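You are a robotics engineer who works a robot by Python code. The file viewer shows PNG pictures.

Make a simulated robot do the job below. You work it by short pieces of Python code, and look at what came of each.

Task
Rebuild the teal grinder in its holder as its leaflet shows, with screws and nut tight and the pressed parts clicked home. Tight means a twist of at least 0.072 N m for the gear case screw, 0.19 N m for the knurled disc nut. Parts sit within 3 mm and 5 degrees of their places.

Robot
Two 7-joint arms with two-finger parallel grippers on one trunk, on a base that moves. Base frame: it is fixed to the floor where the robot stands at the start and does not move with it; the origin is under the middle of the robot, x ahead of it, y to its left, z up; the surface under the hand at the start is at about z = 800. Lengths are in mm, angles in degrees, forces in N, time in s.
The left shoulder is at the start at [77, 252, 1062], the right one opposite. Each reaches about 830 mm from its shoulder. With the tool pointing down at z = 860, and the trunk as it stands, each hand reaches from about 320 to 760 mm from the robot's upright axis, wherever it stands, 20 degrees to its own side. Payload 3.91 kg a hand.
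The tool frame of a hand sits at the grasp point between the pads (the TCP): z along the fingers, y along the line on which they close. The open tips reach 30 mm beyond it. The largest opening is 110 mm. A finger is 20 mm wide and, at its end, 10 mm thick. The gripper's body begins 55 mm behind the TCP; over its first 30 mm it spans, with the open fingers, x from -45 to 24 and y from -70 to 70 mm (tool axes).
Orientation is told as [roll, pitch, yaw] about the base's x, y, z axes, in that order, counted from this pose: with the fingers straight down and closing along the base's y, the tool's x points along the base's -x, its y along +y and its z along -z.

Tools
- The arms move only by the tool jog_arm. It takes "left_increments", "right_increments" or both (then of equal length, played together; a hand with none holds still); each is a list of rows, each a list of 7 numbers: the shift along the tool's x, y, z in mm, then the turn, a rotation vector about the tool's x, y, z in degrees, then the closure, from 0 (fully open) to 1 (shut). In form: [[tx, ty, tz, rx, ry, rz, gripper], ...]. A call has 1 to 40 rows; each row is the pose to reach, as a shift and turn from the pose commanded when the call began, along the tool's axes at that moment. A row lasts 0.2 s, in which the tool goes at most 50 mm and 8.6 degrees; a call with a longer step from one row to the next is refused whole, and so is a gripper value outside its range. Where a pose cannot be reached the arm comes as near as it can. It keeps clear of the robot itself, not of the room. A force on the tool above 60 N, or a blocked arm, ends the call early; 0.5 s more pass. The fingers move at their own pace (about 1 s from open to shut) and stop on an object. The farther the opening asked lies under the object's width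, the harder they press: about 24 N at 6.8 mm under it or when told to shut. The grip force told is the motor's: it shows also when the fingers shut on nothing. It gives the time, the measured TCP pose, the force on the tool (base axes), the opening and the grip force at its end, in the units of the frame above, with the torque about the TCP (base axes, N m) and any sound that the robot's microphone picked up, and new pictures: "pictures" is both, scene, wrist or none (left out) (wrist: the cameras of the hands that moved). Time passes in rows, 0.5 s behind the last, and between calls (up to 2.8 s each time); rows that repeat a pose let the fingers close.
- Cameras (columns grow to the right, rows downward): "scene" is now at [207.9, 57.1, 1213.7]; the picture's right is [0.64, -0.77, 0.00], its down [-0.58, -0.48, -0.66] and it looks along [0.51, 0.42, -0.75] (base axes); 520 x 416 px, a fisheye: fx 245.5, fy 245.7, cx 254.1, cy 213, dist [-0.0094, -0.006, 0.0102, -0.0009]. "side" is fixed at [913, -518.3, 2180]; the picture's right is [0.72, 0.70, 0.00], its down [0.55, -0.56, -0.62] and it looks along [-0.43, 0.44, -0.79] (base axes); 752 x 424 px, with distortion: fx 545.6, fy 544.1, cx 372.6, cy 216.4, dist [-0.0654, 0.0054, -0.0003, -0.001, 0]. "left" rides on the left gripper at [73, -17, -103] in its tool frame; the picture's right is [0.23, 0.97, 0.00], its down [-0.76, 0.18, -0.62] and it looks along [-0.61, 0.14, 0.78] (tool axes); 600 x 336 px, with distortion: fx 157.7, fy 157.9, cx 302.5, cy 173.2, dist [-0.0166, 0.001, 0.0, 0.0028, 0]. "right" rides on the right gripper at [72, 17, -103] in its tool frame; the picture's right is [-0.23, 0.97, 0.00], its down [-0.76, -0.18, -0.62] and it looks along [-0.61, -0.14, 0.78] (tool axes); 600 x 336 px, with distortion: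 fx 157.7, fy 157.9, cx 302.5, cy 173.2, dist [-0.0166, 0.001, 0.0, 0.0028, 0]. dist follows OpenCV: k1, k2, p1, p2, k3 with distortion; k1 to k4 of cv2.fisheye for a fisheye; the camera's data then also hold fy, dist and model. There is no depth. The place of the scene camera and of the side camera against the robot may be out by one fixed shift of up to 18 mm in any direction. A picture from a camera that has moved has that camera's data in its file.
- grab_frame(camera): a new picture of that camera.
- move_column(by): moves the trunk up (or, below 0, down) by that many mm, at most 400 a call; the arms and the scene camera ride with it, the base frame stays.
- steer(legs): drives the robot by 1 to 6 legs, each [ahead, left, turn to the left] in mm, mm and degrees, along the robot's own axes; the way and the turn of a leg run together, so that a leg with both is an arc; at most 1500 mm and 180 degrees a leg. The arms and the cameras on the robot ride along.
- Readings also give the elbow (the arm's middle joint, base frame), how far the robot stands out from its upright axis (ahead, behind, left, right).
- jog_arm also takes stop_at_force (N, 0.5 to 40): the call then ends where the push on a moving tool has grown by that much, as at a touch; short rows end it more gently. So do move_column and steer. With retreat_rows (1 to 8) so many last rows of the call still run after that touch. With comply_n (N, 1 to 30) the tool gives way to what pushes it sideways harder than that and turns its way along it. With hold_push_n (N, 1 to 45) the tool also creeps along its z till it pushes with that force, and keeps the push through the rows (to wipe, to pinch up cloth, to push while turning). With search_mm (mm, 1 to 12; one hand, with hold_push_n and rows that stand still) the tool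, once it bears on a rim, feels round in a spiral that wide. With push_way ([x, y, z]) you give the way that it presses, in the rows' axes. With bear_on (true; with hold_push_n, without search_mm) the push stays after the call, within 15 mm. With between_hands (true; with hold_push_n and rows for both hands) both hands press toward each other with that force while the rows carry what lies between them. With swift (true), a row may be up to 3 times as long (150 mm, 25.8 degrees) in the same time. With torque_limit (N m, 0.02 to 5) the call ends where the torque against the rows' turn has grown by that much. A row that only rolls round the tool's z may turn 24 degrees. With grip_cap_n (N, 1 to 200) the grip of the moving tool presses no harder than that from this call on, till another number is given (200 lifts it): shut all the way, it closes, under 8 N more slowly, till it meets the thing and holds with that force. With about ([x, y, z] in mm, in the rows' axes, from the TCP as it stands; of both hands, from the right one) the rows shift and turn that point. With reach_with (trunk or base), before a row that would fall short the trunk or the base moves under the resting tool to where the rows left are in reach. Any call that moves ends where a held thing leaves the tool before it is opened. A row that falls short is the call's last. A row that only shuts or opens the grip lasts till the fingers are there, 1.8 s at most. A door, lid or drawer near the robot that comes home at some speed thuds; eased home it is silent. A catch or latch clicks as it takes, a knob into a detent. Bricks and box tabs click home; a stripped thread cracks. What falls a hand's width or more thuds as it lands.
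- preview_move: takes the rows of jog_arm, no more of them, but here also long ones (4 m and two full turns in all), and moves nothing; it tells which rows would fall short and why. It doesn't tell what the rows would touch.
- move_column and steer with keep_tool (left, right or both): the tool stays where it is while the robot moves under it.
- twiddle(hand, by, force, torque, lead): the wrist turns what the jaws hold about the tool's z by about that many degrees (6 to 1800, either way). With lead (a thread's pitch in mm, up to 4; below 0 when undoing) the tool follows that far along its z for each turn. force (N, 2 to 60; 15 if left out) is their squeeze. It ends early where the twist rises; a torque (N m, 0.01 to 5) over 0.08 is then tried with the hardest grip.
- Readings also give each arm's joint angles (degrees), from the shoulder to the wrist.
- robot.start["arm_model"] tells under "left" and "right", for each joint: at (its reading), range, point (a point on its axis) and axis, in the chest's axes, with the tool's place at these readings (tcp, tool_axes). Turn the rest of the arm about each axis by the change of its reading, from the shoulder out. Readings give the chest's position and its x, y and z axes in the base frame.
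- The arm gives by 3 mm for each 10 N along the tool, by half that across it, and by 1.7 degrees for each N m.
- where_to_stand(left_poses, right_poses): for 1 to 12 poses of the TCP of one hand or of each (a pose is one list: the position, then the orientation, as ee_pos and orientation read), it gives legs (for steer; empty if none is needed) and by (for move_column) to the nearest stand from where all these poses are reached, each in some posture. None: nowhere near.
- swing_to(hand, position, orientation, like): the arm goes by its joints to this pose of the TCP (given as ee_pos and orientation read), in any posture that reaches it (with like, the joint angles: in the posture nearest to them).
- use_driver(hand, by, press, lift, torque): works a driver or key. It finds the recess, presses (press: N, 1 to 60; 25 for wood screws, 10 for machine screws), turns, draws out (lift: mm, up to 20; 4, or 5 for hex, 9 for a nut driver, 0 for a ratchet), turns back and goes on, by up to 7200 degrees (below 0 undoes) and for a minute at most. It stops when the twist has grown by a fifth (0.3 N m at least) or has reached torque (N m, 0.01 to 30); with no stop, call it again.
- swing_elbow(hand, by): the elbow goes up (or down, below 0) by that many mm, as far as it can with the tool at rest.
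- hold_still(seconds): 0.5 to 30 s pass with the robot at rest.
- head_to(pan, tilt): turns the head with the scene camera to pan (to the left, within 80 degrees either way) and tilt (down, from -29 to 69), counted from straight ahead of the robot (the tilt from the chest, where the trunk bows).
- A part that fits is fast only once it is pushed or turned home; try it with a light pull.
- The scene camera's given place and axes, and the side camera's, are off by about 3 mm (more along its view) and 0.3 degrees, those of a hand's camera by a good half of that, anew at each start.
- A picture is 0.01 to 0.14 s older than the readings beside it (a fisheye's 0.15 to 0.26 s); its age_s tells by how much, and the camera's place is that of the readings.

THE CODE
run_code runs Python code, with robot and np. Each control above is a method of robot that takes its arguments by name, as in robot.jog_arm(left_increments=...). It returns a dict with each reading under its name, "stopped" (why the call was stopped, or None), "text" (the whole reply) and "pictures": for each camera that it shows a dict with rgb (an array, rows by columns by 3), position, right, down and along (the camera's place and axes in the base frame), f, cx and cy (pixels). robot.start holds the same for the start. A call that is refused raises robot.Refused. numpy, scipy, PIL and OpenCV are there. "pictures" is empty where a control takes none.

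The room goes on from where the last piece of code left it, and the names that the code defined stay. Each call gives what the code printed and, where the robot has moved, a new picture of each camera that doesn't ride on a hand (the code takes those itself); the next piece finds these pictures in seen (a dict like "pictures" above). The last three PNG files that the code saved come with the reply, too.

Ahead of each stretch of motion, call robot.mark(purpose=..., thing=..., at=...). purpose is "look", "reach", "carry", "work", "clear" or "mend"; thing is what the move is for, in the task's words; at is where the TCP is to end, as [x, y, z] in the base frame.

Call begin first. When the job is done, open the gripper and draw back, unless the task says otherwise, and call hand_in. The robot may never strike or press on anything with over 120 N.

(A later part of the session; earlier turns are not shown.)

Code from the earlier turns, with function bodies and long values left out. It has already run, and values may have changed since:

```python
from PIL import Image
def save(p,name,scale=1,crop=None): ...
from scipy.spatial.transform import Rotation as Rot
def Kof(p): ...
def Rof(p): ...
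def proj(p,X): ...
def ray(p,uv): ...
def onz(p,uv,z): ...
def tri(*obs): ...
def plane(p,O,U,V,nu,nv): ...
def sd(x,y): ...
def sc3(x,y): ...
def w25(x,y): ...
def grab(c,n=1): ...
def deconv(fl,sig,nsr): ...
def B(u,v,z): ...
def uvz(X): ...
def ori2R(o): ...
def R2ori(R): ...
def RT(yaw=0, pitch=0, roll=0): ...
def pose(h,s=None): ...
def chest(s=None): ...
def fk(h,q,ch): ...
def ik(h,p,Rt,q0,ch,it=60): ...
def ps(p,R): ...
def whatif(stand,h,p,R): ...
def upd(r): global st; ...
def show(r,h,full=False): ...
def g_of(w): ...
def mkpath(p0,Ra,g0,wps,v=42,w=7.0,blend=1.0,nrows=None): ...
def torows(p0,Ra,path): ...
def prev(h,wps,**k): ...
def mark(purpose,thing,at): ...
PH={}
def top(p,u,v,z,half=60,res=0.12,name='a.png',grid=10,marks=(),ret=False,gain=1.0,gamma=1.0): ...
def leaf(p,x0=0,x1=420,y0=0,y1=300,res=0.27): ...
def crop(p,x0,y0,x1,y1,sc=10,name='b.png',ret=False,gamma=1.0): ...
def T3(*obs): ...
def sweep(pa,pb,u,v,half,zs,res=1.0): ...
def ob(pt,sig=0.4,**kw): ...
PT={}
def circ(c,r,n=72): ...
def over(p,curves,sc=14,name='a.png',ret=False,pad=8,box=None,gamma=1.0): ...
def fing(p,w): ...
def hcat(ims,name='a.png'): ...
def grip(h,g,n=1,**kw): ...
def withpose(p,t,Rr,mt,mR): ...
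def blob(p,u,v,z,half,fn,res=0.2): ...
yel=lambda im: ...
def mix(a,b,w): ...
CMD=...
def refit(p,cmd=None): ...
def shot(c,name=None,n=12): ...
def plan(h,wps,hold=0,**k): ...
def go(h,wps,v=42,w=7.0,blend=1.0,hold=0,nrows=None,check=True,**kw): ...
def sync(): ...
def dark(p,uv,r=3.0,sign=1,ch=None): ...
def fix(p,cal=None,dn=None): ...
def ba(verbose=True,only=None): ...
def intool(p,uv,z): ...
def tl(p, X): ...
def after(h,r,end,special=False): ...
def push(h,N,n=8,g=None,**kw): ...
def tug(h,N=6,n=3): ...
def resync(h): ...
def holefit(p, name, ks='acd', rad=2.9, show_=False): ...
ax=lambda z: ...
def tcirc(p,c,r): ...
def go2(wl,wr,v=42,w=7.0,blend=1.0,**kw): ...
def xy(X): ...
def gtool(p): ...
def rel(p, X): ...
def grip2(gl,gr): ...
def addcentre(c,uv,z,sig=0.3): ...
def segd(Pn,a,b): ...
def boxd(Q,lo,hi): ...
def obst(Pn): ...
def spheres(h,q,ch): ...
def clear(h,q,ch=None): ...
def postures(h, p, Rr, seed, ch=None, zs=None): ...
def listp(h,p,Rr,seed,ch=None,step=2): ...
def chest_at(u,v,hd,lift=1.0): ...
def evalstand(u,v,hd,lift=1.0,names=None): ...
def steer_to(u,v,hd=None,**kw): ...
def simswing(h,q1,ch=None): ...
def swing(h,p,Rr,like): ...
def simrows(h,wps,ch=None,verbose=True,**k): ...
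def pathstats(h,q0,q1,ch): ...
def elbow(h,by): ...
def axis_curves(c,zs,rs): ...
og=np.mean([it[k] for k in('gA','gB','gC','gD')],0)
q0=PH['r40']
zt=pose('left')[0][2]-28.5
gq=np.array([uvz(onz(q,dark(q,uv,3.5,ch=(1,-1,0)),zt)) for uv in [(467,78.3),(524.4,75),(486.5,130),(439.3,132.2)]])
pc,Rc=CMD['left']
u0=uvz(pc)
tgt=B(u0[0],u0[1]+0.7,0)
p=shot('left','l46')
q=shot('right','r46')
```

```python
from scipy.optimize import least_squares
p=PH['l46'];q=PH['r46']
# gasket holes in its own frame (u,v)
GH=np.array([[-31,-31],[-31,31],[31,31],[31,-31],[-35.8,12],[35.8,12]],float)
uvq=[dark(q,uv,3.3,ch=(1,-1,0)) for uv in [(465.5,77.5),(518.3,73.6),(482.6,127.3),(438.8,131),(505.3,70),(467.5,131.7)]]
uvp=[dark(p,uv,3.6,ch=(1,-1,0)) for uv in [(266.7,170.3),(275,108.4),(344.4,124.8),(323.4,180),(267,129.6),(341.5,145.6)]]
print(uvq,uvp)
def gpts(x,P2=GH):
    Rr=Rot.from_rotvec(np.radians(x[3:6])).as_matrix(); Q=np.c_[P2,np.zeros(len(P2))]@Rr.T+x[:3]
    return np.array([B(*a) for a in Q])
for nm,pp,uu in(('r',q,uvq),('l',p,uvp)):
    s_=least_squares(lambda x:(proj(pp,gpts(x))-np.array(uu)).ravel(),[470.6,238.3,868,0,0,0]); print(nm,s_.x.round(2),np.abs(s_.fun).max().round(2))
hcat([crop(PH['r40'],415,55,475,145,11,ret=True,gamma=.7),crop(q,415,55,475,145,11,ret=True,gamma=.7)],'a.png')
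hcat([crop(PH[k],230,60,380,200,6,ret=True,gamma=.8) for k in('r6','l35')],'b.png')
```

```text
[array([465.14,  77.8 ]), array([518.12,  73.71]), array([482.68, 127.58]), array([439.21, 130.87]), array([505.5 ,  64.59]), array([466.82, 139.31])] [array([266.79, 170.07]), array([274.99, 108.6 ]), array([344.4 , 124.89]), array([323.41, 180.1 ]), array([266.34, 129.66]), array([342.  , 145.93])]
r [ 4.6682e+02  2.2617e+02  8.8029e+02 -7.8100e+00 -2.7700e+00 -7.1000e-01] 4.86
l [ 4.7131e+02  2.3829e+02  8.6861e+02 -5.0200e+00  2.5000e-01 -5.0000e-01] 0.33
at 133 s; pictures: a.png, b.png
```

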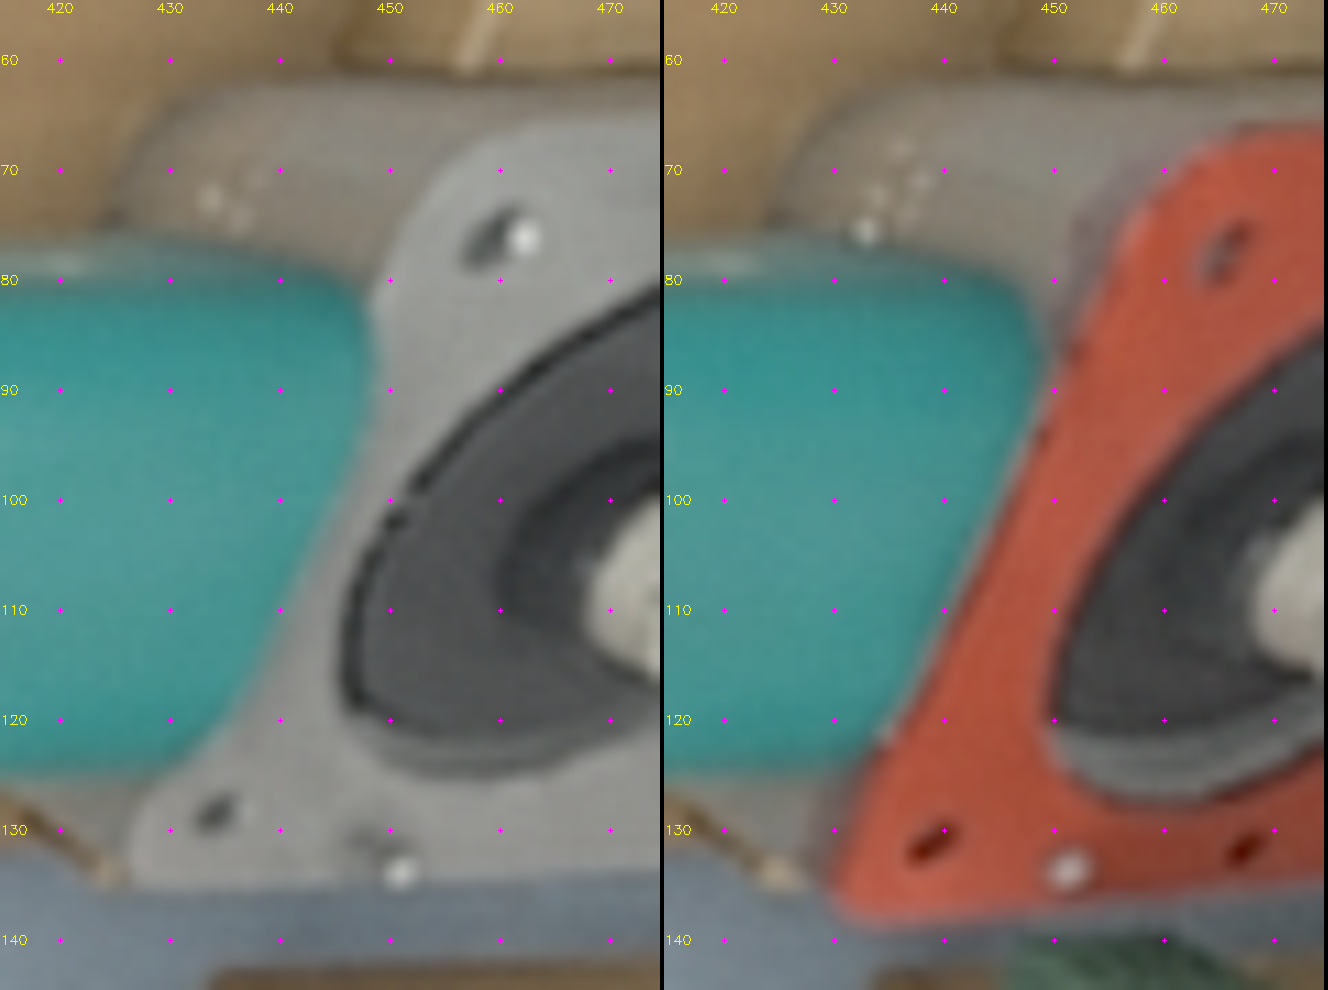

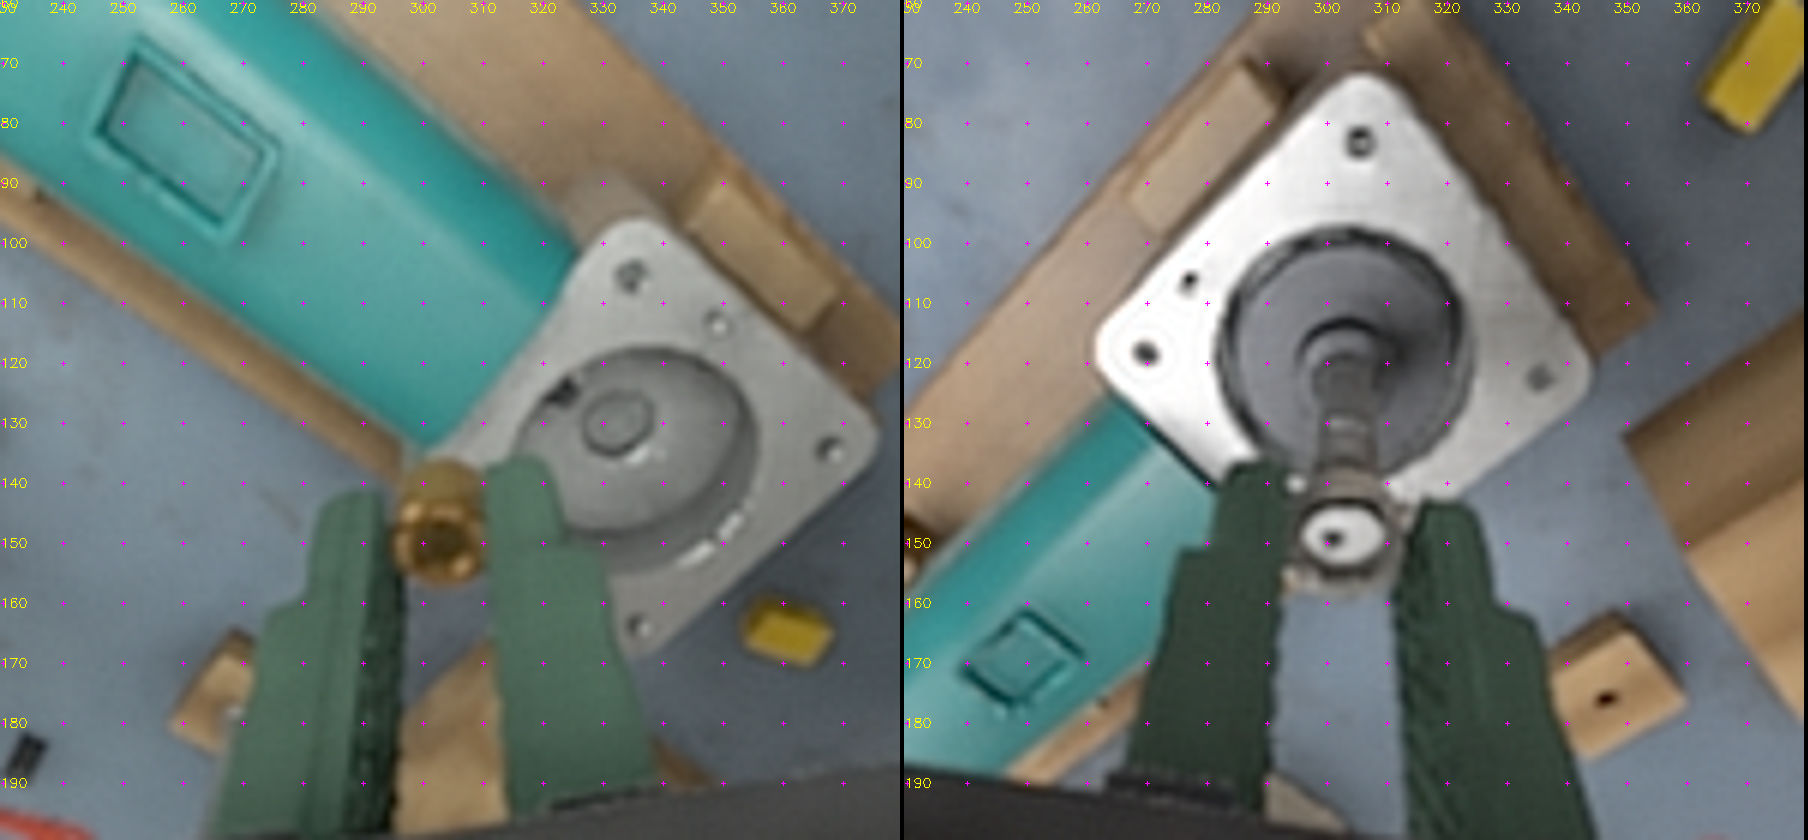

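```python
def line(a,b,n=20): return np.array([B(*(np.array(a,float)+(np.array(b,float)-np.array(a,float))*t)) for t in np.linspace(0,1,n)])
def edge_curves(): return [line((455,197.3,z),(486,197.3,z)) for z in (862,866,870)]
ims=[]
for k,box in(('r40',(420,70,465,135)),('r6',(290,90,335,145)),('l38',(235,140,280,195)),('l35',(250,110,295,165))):
    ims.append(over(PH[k],edge_curves(),10,box=box,ret=True,gamma=.8))
hcat(ims)
uvq=[(465.3,77.6),(518.2,73.6),(482.6,127.4),(438.8,131),(505.3,70),(467.5,131.7)]
s_=least_squares(lambda x:(proj(q,gpts(x))-np.array(uvq)).ravel(),[470.6,238.3,868,0,0,0]); print(s_.x.round(2),np.abs(s_.fun).max().round(2))
s_=least_squares(lambda x:np.r_[(proj(q,gpts(x))-np.array(uvq)).ravel(),(proj(p,gpts(x)+x[6:9])-np.array(uvp)).ravel(),x[6:9]/3],[470.6,238.3,868,0,0,0,0,0,0]); print(s_.x.round(2),np.abs(s_.fun).max().round(2))
print([uvz(a) for a in gpts(s_.x,np.array([[0,-41],[0,41],[-35.8,-12],[35.8,-12]]))])
print('dowel tips',[uvz(tri((q,a),(p,b))[0]) for a,b in(((485.4,71.9),(264,153.7)),((451.4,133.7),(333.3,167.2)))])
```

```text
[ 4.7036e+02  2.3884e+02  8.6726e+02 -5.2100e+00  2.3000e-01  6.0000e-02] 0.25
[ 4.7024e+02  2.3845e+02  8.6767e+02 -5.1600e+00 -1.6000e-01 -2.6000e-01
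  1.0700e+00  1.1000e-01  7.2000e-01] 0.41
[array([470.1, 197.6, 871.4]), array([470.4, 279.3, 864. ]), array([434.4, 226.7, 868.6]), array([506. , 226.3, 868.9])]
dowel tips [array([435.3, 226.4, 870.2]), array([506.2, 226.1, 870.7])]
at 133 s; pictures: a.png
```

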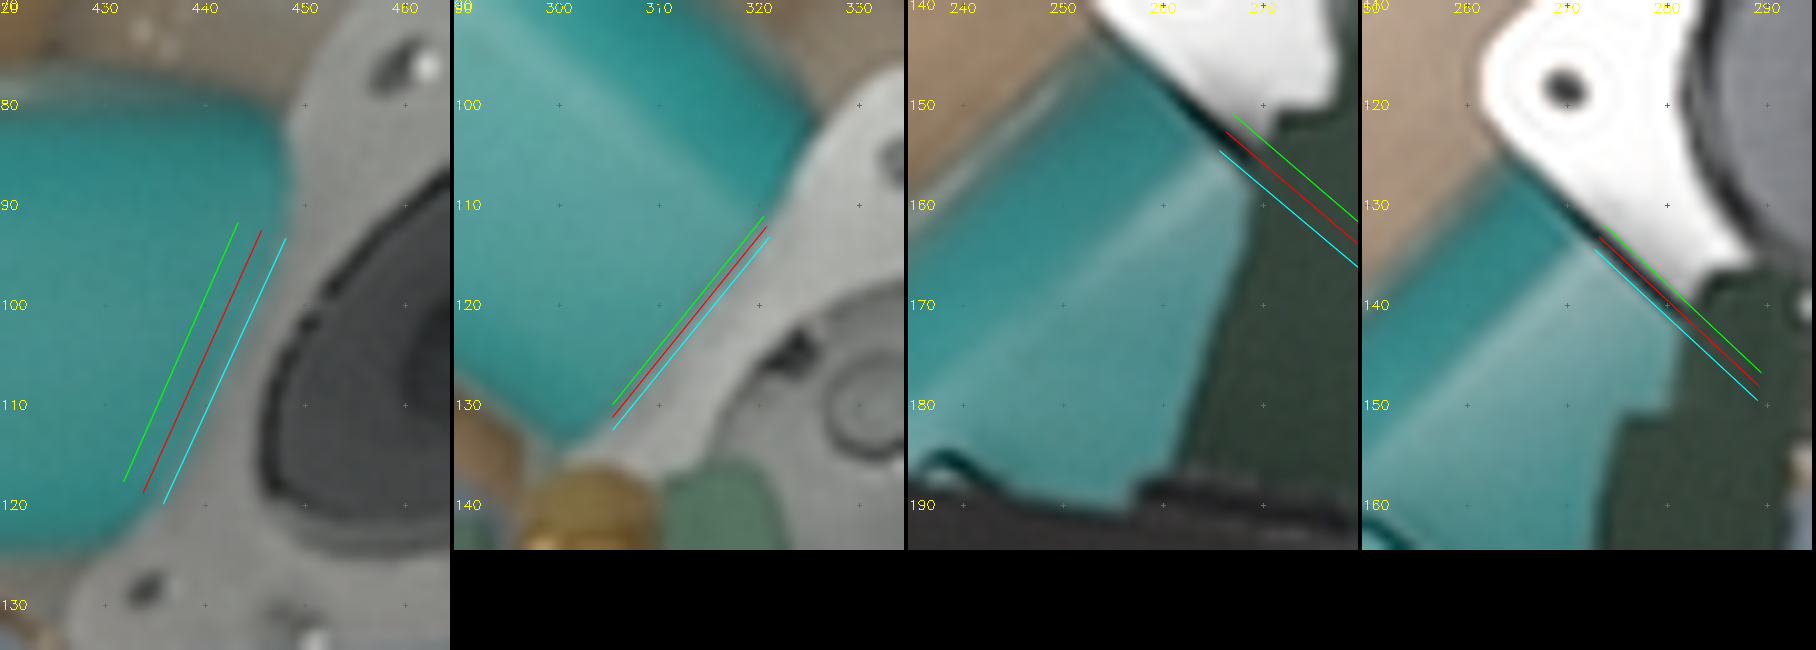

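```python
pc,Rc=CMD['left']; u0=uvz(pc); print(u0)
mark('mend','gasket',B(u0[0],u0[1]+1.3,892))
r=go('left',[(B(u0[0],u0[1],895.4),Rc,g_of(88))],v=3)
r=grip('left',1.0,grip_cap_n=14)
r=go('left',[(B(u0[0],u0[1]+1.3,895.4),Rc,1.0),(B(u0[0],u0[1]+1.3,890.5),Rc,1.0)],v=1.5,stop_at_force=9,blend=0)
p=shot('left','l47'); q=shot('right','r47')
hcat([crop(p,235,85,375,195,7,ret=True),crop(q,425,55,555,150,7,ret=True,gamma=.7)],'b.png')
```

```text
[471.3 239.1 896.4]
t=134.2 stopped=None left: uvz=[470.6 238.4 895.2] rpy(bench)=[  0.1  -0.1 -90.3] F=[0.1 0.6 0.2] T=[-0.01, -0.02, -0.02] w=87.7 gf=0.0 q=[106.0, 39.3, -125.8, 135.3, 64.9, -65.3, 29.8] elbow=[ 583.   489.4 1225. ]
   | left joints allow a turn about the tool's z of: [210.0, -150.0]
    err [-0.7 -0.7 -0.2] [-0. -0. -0.] 2 rows
t=134.8 stopped=None left: uvz=[470.7 238.3 895.2] rpy(bench)=[  0.1  -0.1 -90.3] F=[-0.1 -0.3  0.9] T=[0.0, -0.01, -0.01] w=82.0 gf=12.8 q=[106.0, 39.3, -125.8, 135.3, 64.9, -65.3, 29.8] elbow=[ 583.   489.4 1225. ]
   | left joints allow a turn about the tool's z of: [210.0, -150.0]
t=136.4 stopped=None left: uvz=[471.  239.9 892.9] rpy(bench)=[  0.1  -0.1 -90.3] F=[ 1.8 -2.3  6.1] T=[0.02, 0.06, 0.02] w=82.0 gf=12.4 q=[105.6, 39.5, -126.0, 135.0, 64.5, -65.1, 29.6] elbow=[ 584.2  493.3 1224.4]
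   | left joints allow a turn about the tool's z of: [210.0, -150.0]
    err [-0.3 -0.5  2.4] [-0. -0. -0.] 7 rows
at 136 s; pictures: scene, side, b.png
```

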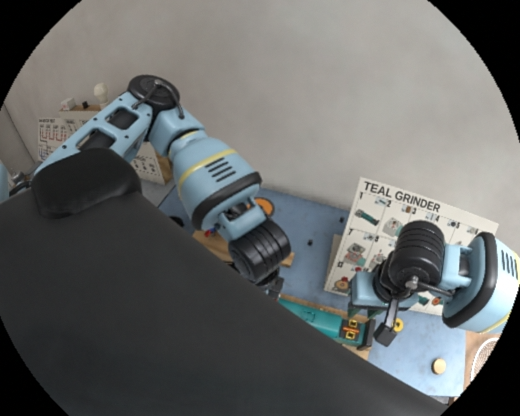

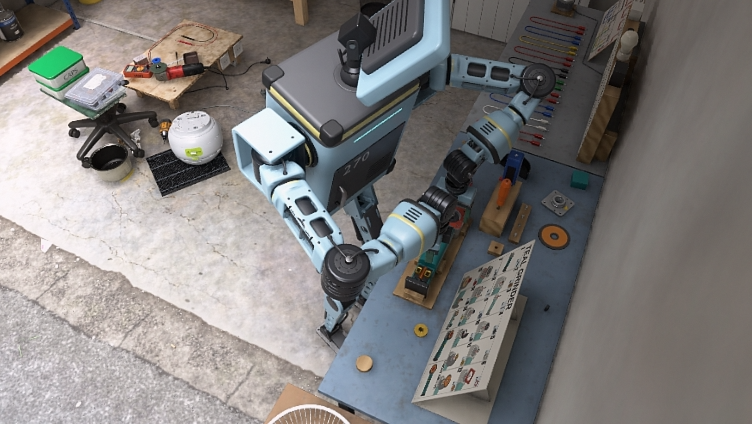

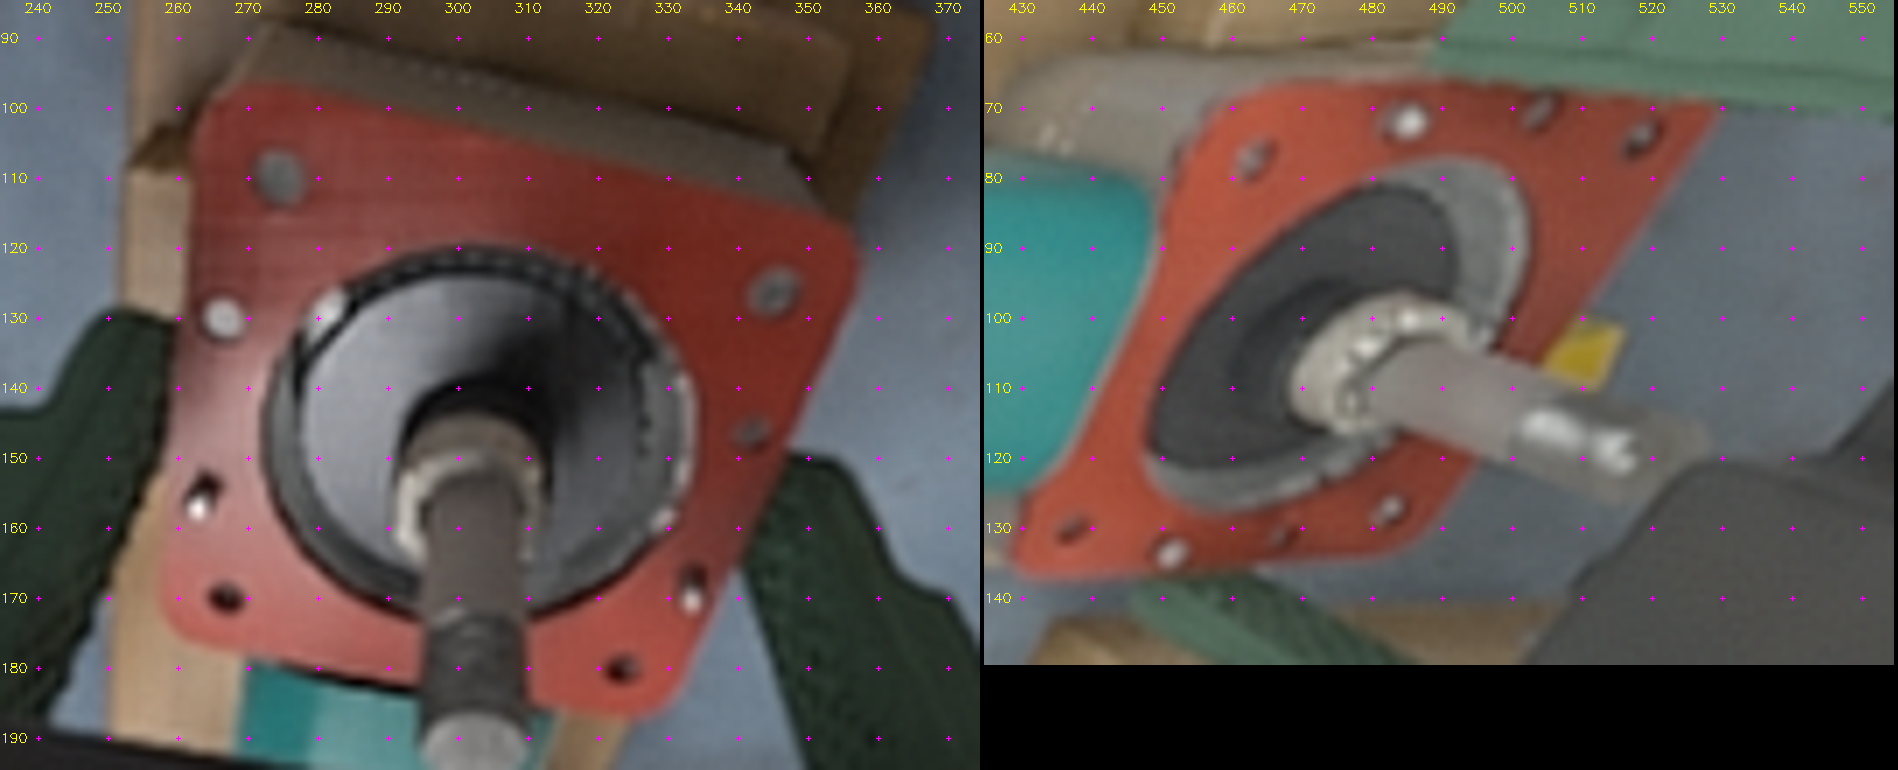

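```python
mark('clear','gasket',B(470.6,238.3,965))
pc,Rc=CMD['left']
r=go('left',[(B(470.8,239.3,893.5),Rc,g_of(92))],v=5,grip_cap_n=200)
p=shot('left','l48'); q=shot('right','r48')
hcat([crop(p,235,85,375,195,7,ret=True),crop(q,425,55,555,150,7,ret=True,gamma=.7)],'b.png')
```

```text
t=138.9 stopped=None left: uvz=[469.5 240.2 893.8] rpy(bench)=[  0.1   0.  -90.2] F=[ 0.   0.3 -1. ] T=[0.0, 0.0, 0.02] w=91.6 gf=0.0 q=[105.6, 39.4, -125.8, 135.2, 64.6, -65.4, 29.8] elbow=[ 584.2  493.3 1224.4]
   | left joints allow a turn about the tool's z of: [210.0, -150.0]
    err [-1.3  0.9  0.3] [0.09 0.03 0.1 ] 6 rows
at 139 s; pictures: scene, side, b.png
```

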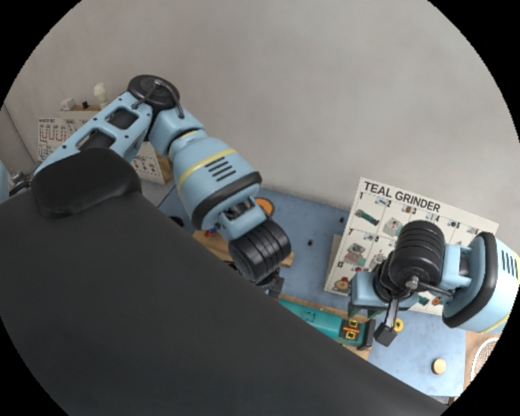

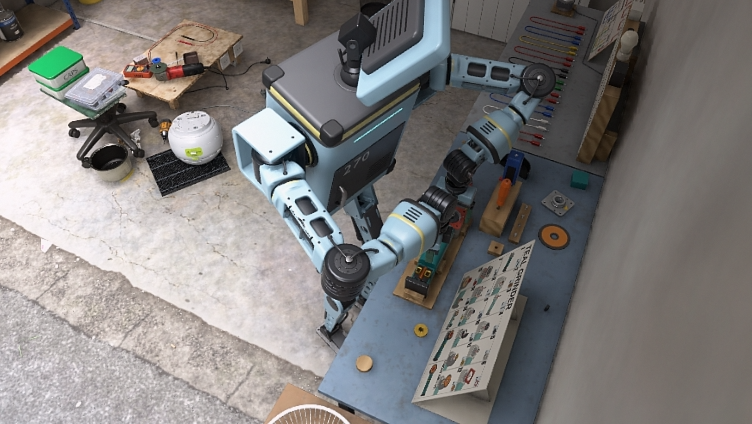

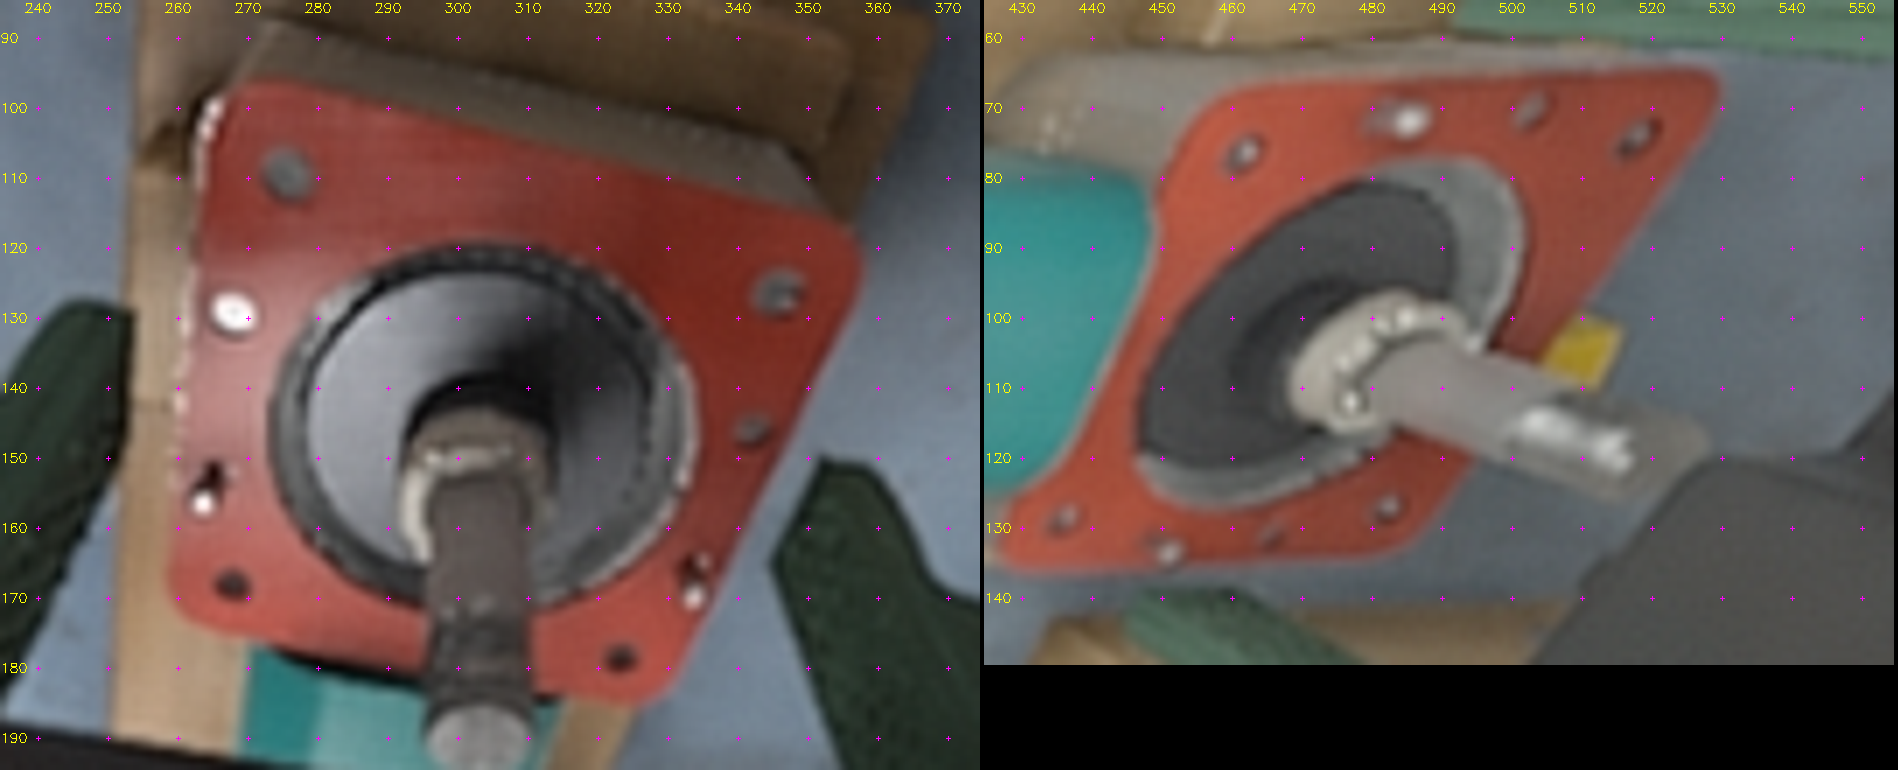

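```python
q=PH['r48'];p=PH['l48']
uvq=[(461.4,76.5),(517.6,74),(482.2,127),(435.6,129),(502.6,70.2),(465.6,131.2)]
s_=least_squares(lambda x:(proj(q,gpts(x))-np.array(uvq)).ravel(),[470.6,238.3,868,0,0,0]); print(s_.x.round(2),np.abs(s_.fun).max().round(2))
ims=[]
for k in('l27','l28','l40','l41'):
    c=proj(PH[k],PT['cvboss'])[0].astype(int); print(k,c)
    x0=int(np.clip(c[0]-55,0,490)); y0=int(np.clip(c[1]-45,0,246))
    ims.append(crop(PH[k],x0,y0,x0+110,y0+90,8,ret=True,gamma=.8))
hcat(ims[:2],'a.png');hcat(ims[2:],'b.png')
```

```text
[ 4.7072e+02  2.3976e+02  8.6287e+02 -1.4000e-01  7.0000e-02 -4.3000e-01] 0.51
l27 [227 170]
l28 [210 192]
l40 [475 213]
l41 [503 235]
at 139 s; pictures: a.png, b.png
```

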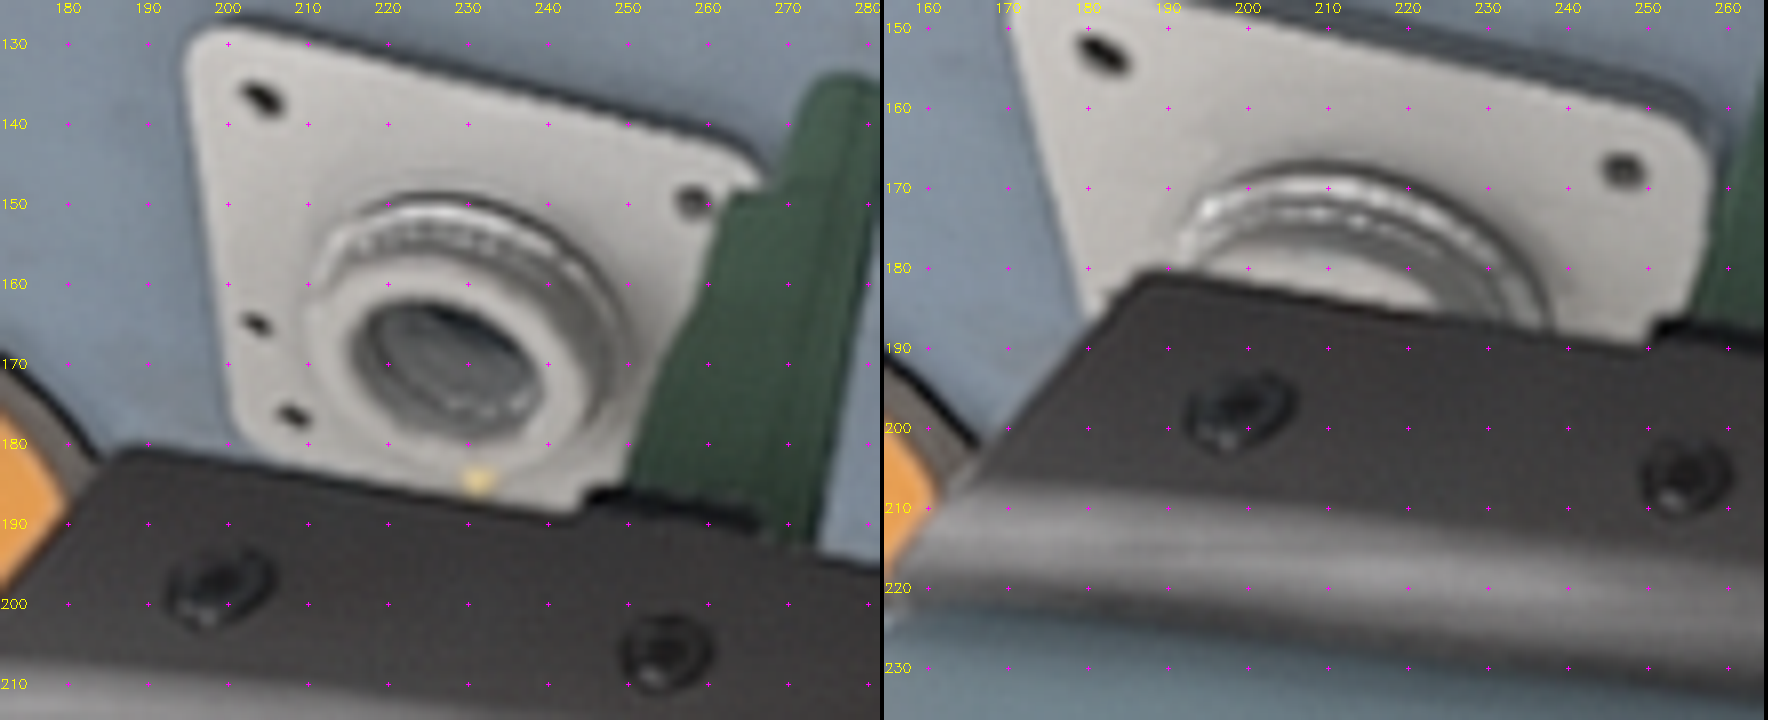

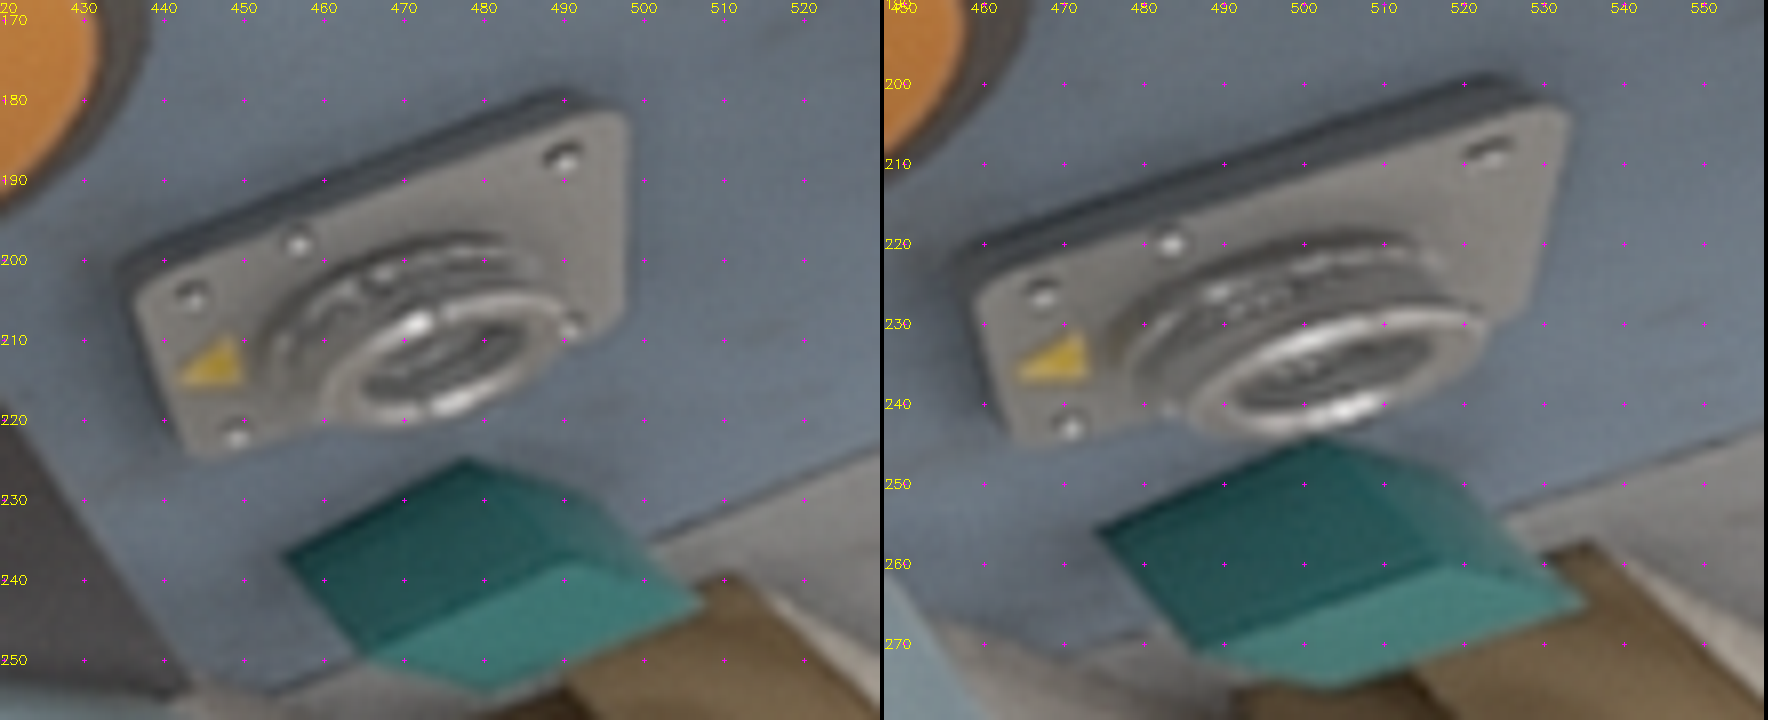

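```python
cb=uvz(PT['cvboss'])
cv=axis_curves(cb,[822,822,812,807.5],[21,14,24,24])
hcat([over(PH['l27'],cv,12,box=(200,138,262,192),ret=True,gamma=.8),over(PH['l41'],cv,12,box=(470,210,532,255),ret=True,gamma=.8)])
Rc1=RT(12.6)
wps=[(B(470.5,239,968),RT(-90),g_of(80)),(B(640,218,975),RT(-45),g_of(70)),(B(752,310,955),RT(-5),g_of(62)),(B(760.3,483.1,905),Rc1,g_of(62)),(B(760.3,483.1,872),Rc1,g_of(62))]
q_,w_=simrows('left',wps)
```

```text
[470. 240. 905.] [ 107.   40. -125.  136.   66.  -66.   30.] 0 elbow z 1230 [(74, 'orange', 'body'), (77, 'blue', 'fore')]
[471. 239. 935.] [ 111.   41. -123.  139.   72.  -68.   29.] 0 elbow z 1251 [(77, 'orange', 'body'), (100, 'blue', 'fore')]
[479. 238. 965.] [ 115.   42. -120.  139.   78.  -69.   28.] 0 elbow z 1270 [(82, 'orange', 'body'), (116, 'blue', 'cam')]
[503. 235. 969.] [ 116.   43. -119.  135.   81.  -69.   29.] 0 elbow z 1273 [(71, 'orange', 'body'), (109, 'blue', 'cam')]
[530. 232. 970.] [ 116.   44. -119.  131.   83.  -69.   31.] 0 elbow z 1274 [(62, 'orange', 'body'), (103, 'blue', 'cam')]
[556. 228. 972.] [ 116.   44. -118.  126.   86.  -69.   32.] 0 elbow z 1274 [(60, 'orange', 'body'), (99, 'blue', 'cam')]
[582. 225. 973.] [ 116.   44. -118.  121.   88.  -69.   34.] 0 elbow z 1273 [(63, 'orange', 'body'), (99, 'blue', 'cam')]
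[608. 222. 974.] [ 116.   43. -117.  115.   90.  -69.   36.] 0 elbow z 1273 [(71, 'orange', 'body'), (103, 'blue', 'cam')]
[634. 220. 974.] [ 115.   42. -116.  110.   91.  -69.   38.] 0 elbow z 1271 [(81, 'orange', 'body'), (88, 'leaflet', 'body')]
[656. 231. 972.] [ 115.   43. -117.  106.   92.  -69.   41.] 0 elbow z 1269 [(74, 'leaflet', 'body'), (79, 'orange', 'cam')]
[675. 247. 969.] [ 114.   45. -117.  103.   93.  -69.   43.] 0 elbow z 1266 [(72, 'orange', 'cam'), (74, 'leaflet', 'body')]
[695. 263. 965.] [ 114.   46. -117.  100.   94.  -69.   45.] 0 elbow z 1263 [(67, 'orange', 'cam'), (83, 'leaflet', 'body')]
[714. 279. 962.] [ 113.   47. -117.   96.   95.  -69.   47.] 0 elbow z 1260 [(66, 'orange', 'cam'), (85, 'blue', 'cam')]
[734. 296. 958.] [ 113.   47. -118.   92.   96.  -69.   50.] 0 elbow z 1257 [(69, 'orange', 'cam'), (82, 'blue', 'cam')]
[750. 317. 953.] [ 112.   49. -118.   88.   96.  -68.   51.] 0 elbow z 1253 [(66, 'wall', 'wrist'), (70, 'orange', 'cam')]
[754. 354. 942.] [ 111.   53. -119.   88.   96.  -67.   51.] 0 elbow z 1248 [(53, 'blue', 'cam'), (62, 'wall', 'wrist')]
[756. 394. 931.] [ 111.   57. -120.   87.   95.  -66.   51.] 0 elbow z 1243 [(36, 'blue', 'cam'), (60, 'wall', 'wrist')]
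[758. 434. 919.] [ 110.   61. -121.   85.   95.  -65.   50.] 0 elbow z 1237 [(34, 'blue', 'cam'), (58, 'wall', 'wrist')]
[760. 471. 905.] [ 108.   63. -121.   83.   96.  -63.   48.] 0 elbow z 1231 [(39, 'blue', 'cam'), (56, 'wall', 'wrist')]
[760. 482. 881.] [ 105.   63. -122.   80.   97.  -60.   47.] 0 elbow z 1221 [(42, 'blue', 'cam'), (56, 'wall', 'wrist')]
[760. 483. 872.] [ 104.   62. -122.   79.   97.  -59.   47.] 0 elbow z 1218 [(43, 'blue', 'cam'), (56, 'wall', 'wrist')]
at 139 s; pictures: a.png
```

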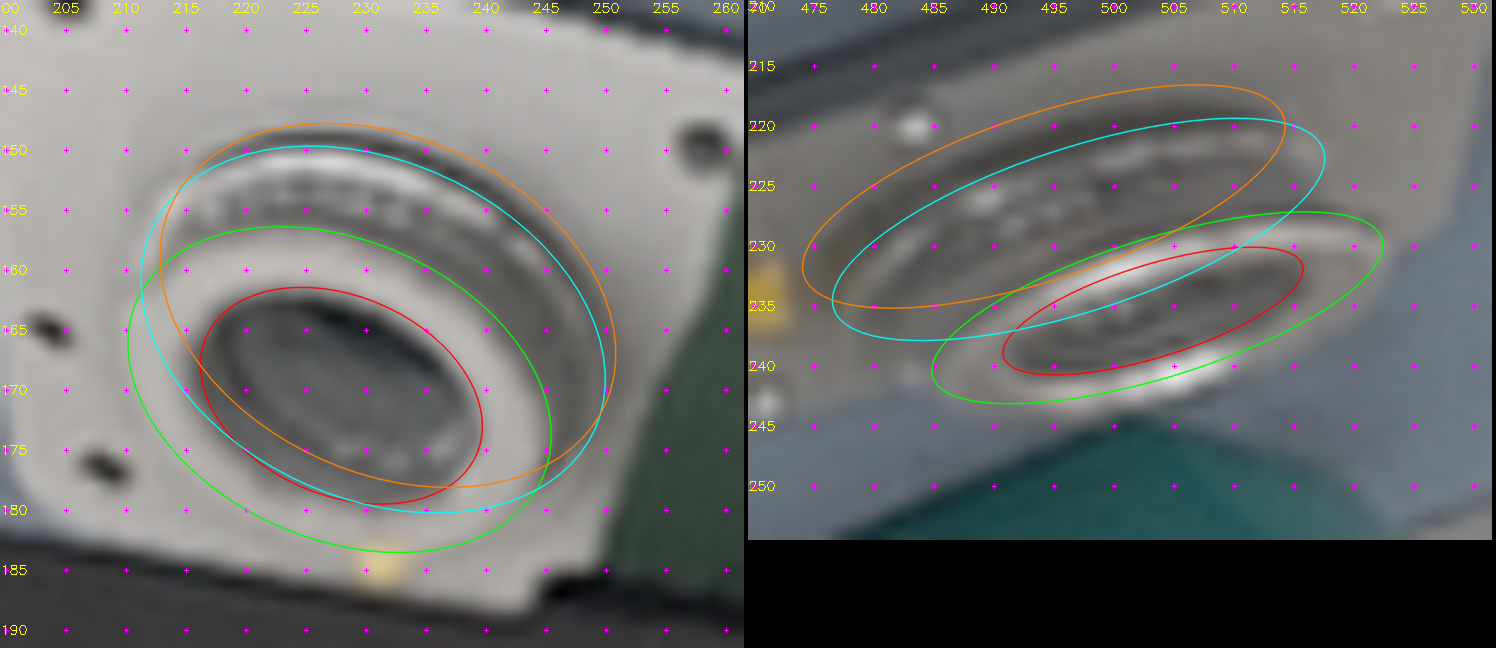

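```python
mark('reach','cover',B(760.3,483.1,843.5))
wps=[(B(470.5,239,970),RT(-90),g_of(88)),(B(640,218,975),RT(-45),g_of(70)),(B(755,310,955),RT(-5),g_of(62)),(B(761,483.1,905),Rc1,g_of(62)),(B(760.3,483.1,870),Rc1,g_of(62))]
r=go('left',wps)
p=shot('left','l49'); q=shot('right','r49')
Image.fromarray(p['rgb']).resize((1800,1008),Image.BICUBIC).save('a.png')
hcat([top(p,760,483,807.5,half=60,res=0.14,ret=True),crop(q,425,55,555,150,7,ret=True,gamma=.7)],'b.png')
```

```text
t=143.8 stopped=None left: uvz=[761.5 481.  869.5] rpy(bench)=[-0.2  0.3 12.1] F=[-0.2  0.5  0.4] T=[0.01, 0.0, -0.02] w=62.5 gf=0.0 q=[103.4, 61.8, -120.9, 78.1, 97.2, -59.1, 45.4] elbow=[ 524.7  602.7 1214.1]
   | left joints allow a turn about the tool's z of: [210.0, -130.0]
    err [ 1.2 -2.1 -0.5] [-0.33  0.15 -0.5 ] 22 rows
at 144 s; pictures: scene, side, a.png, b.png
```

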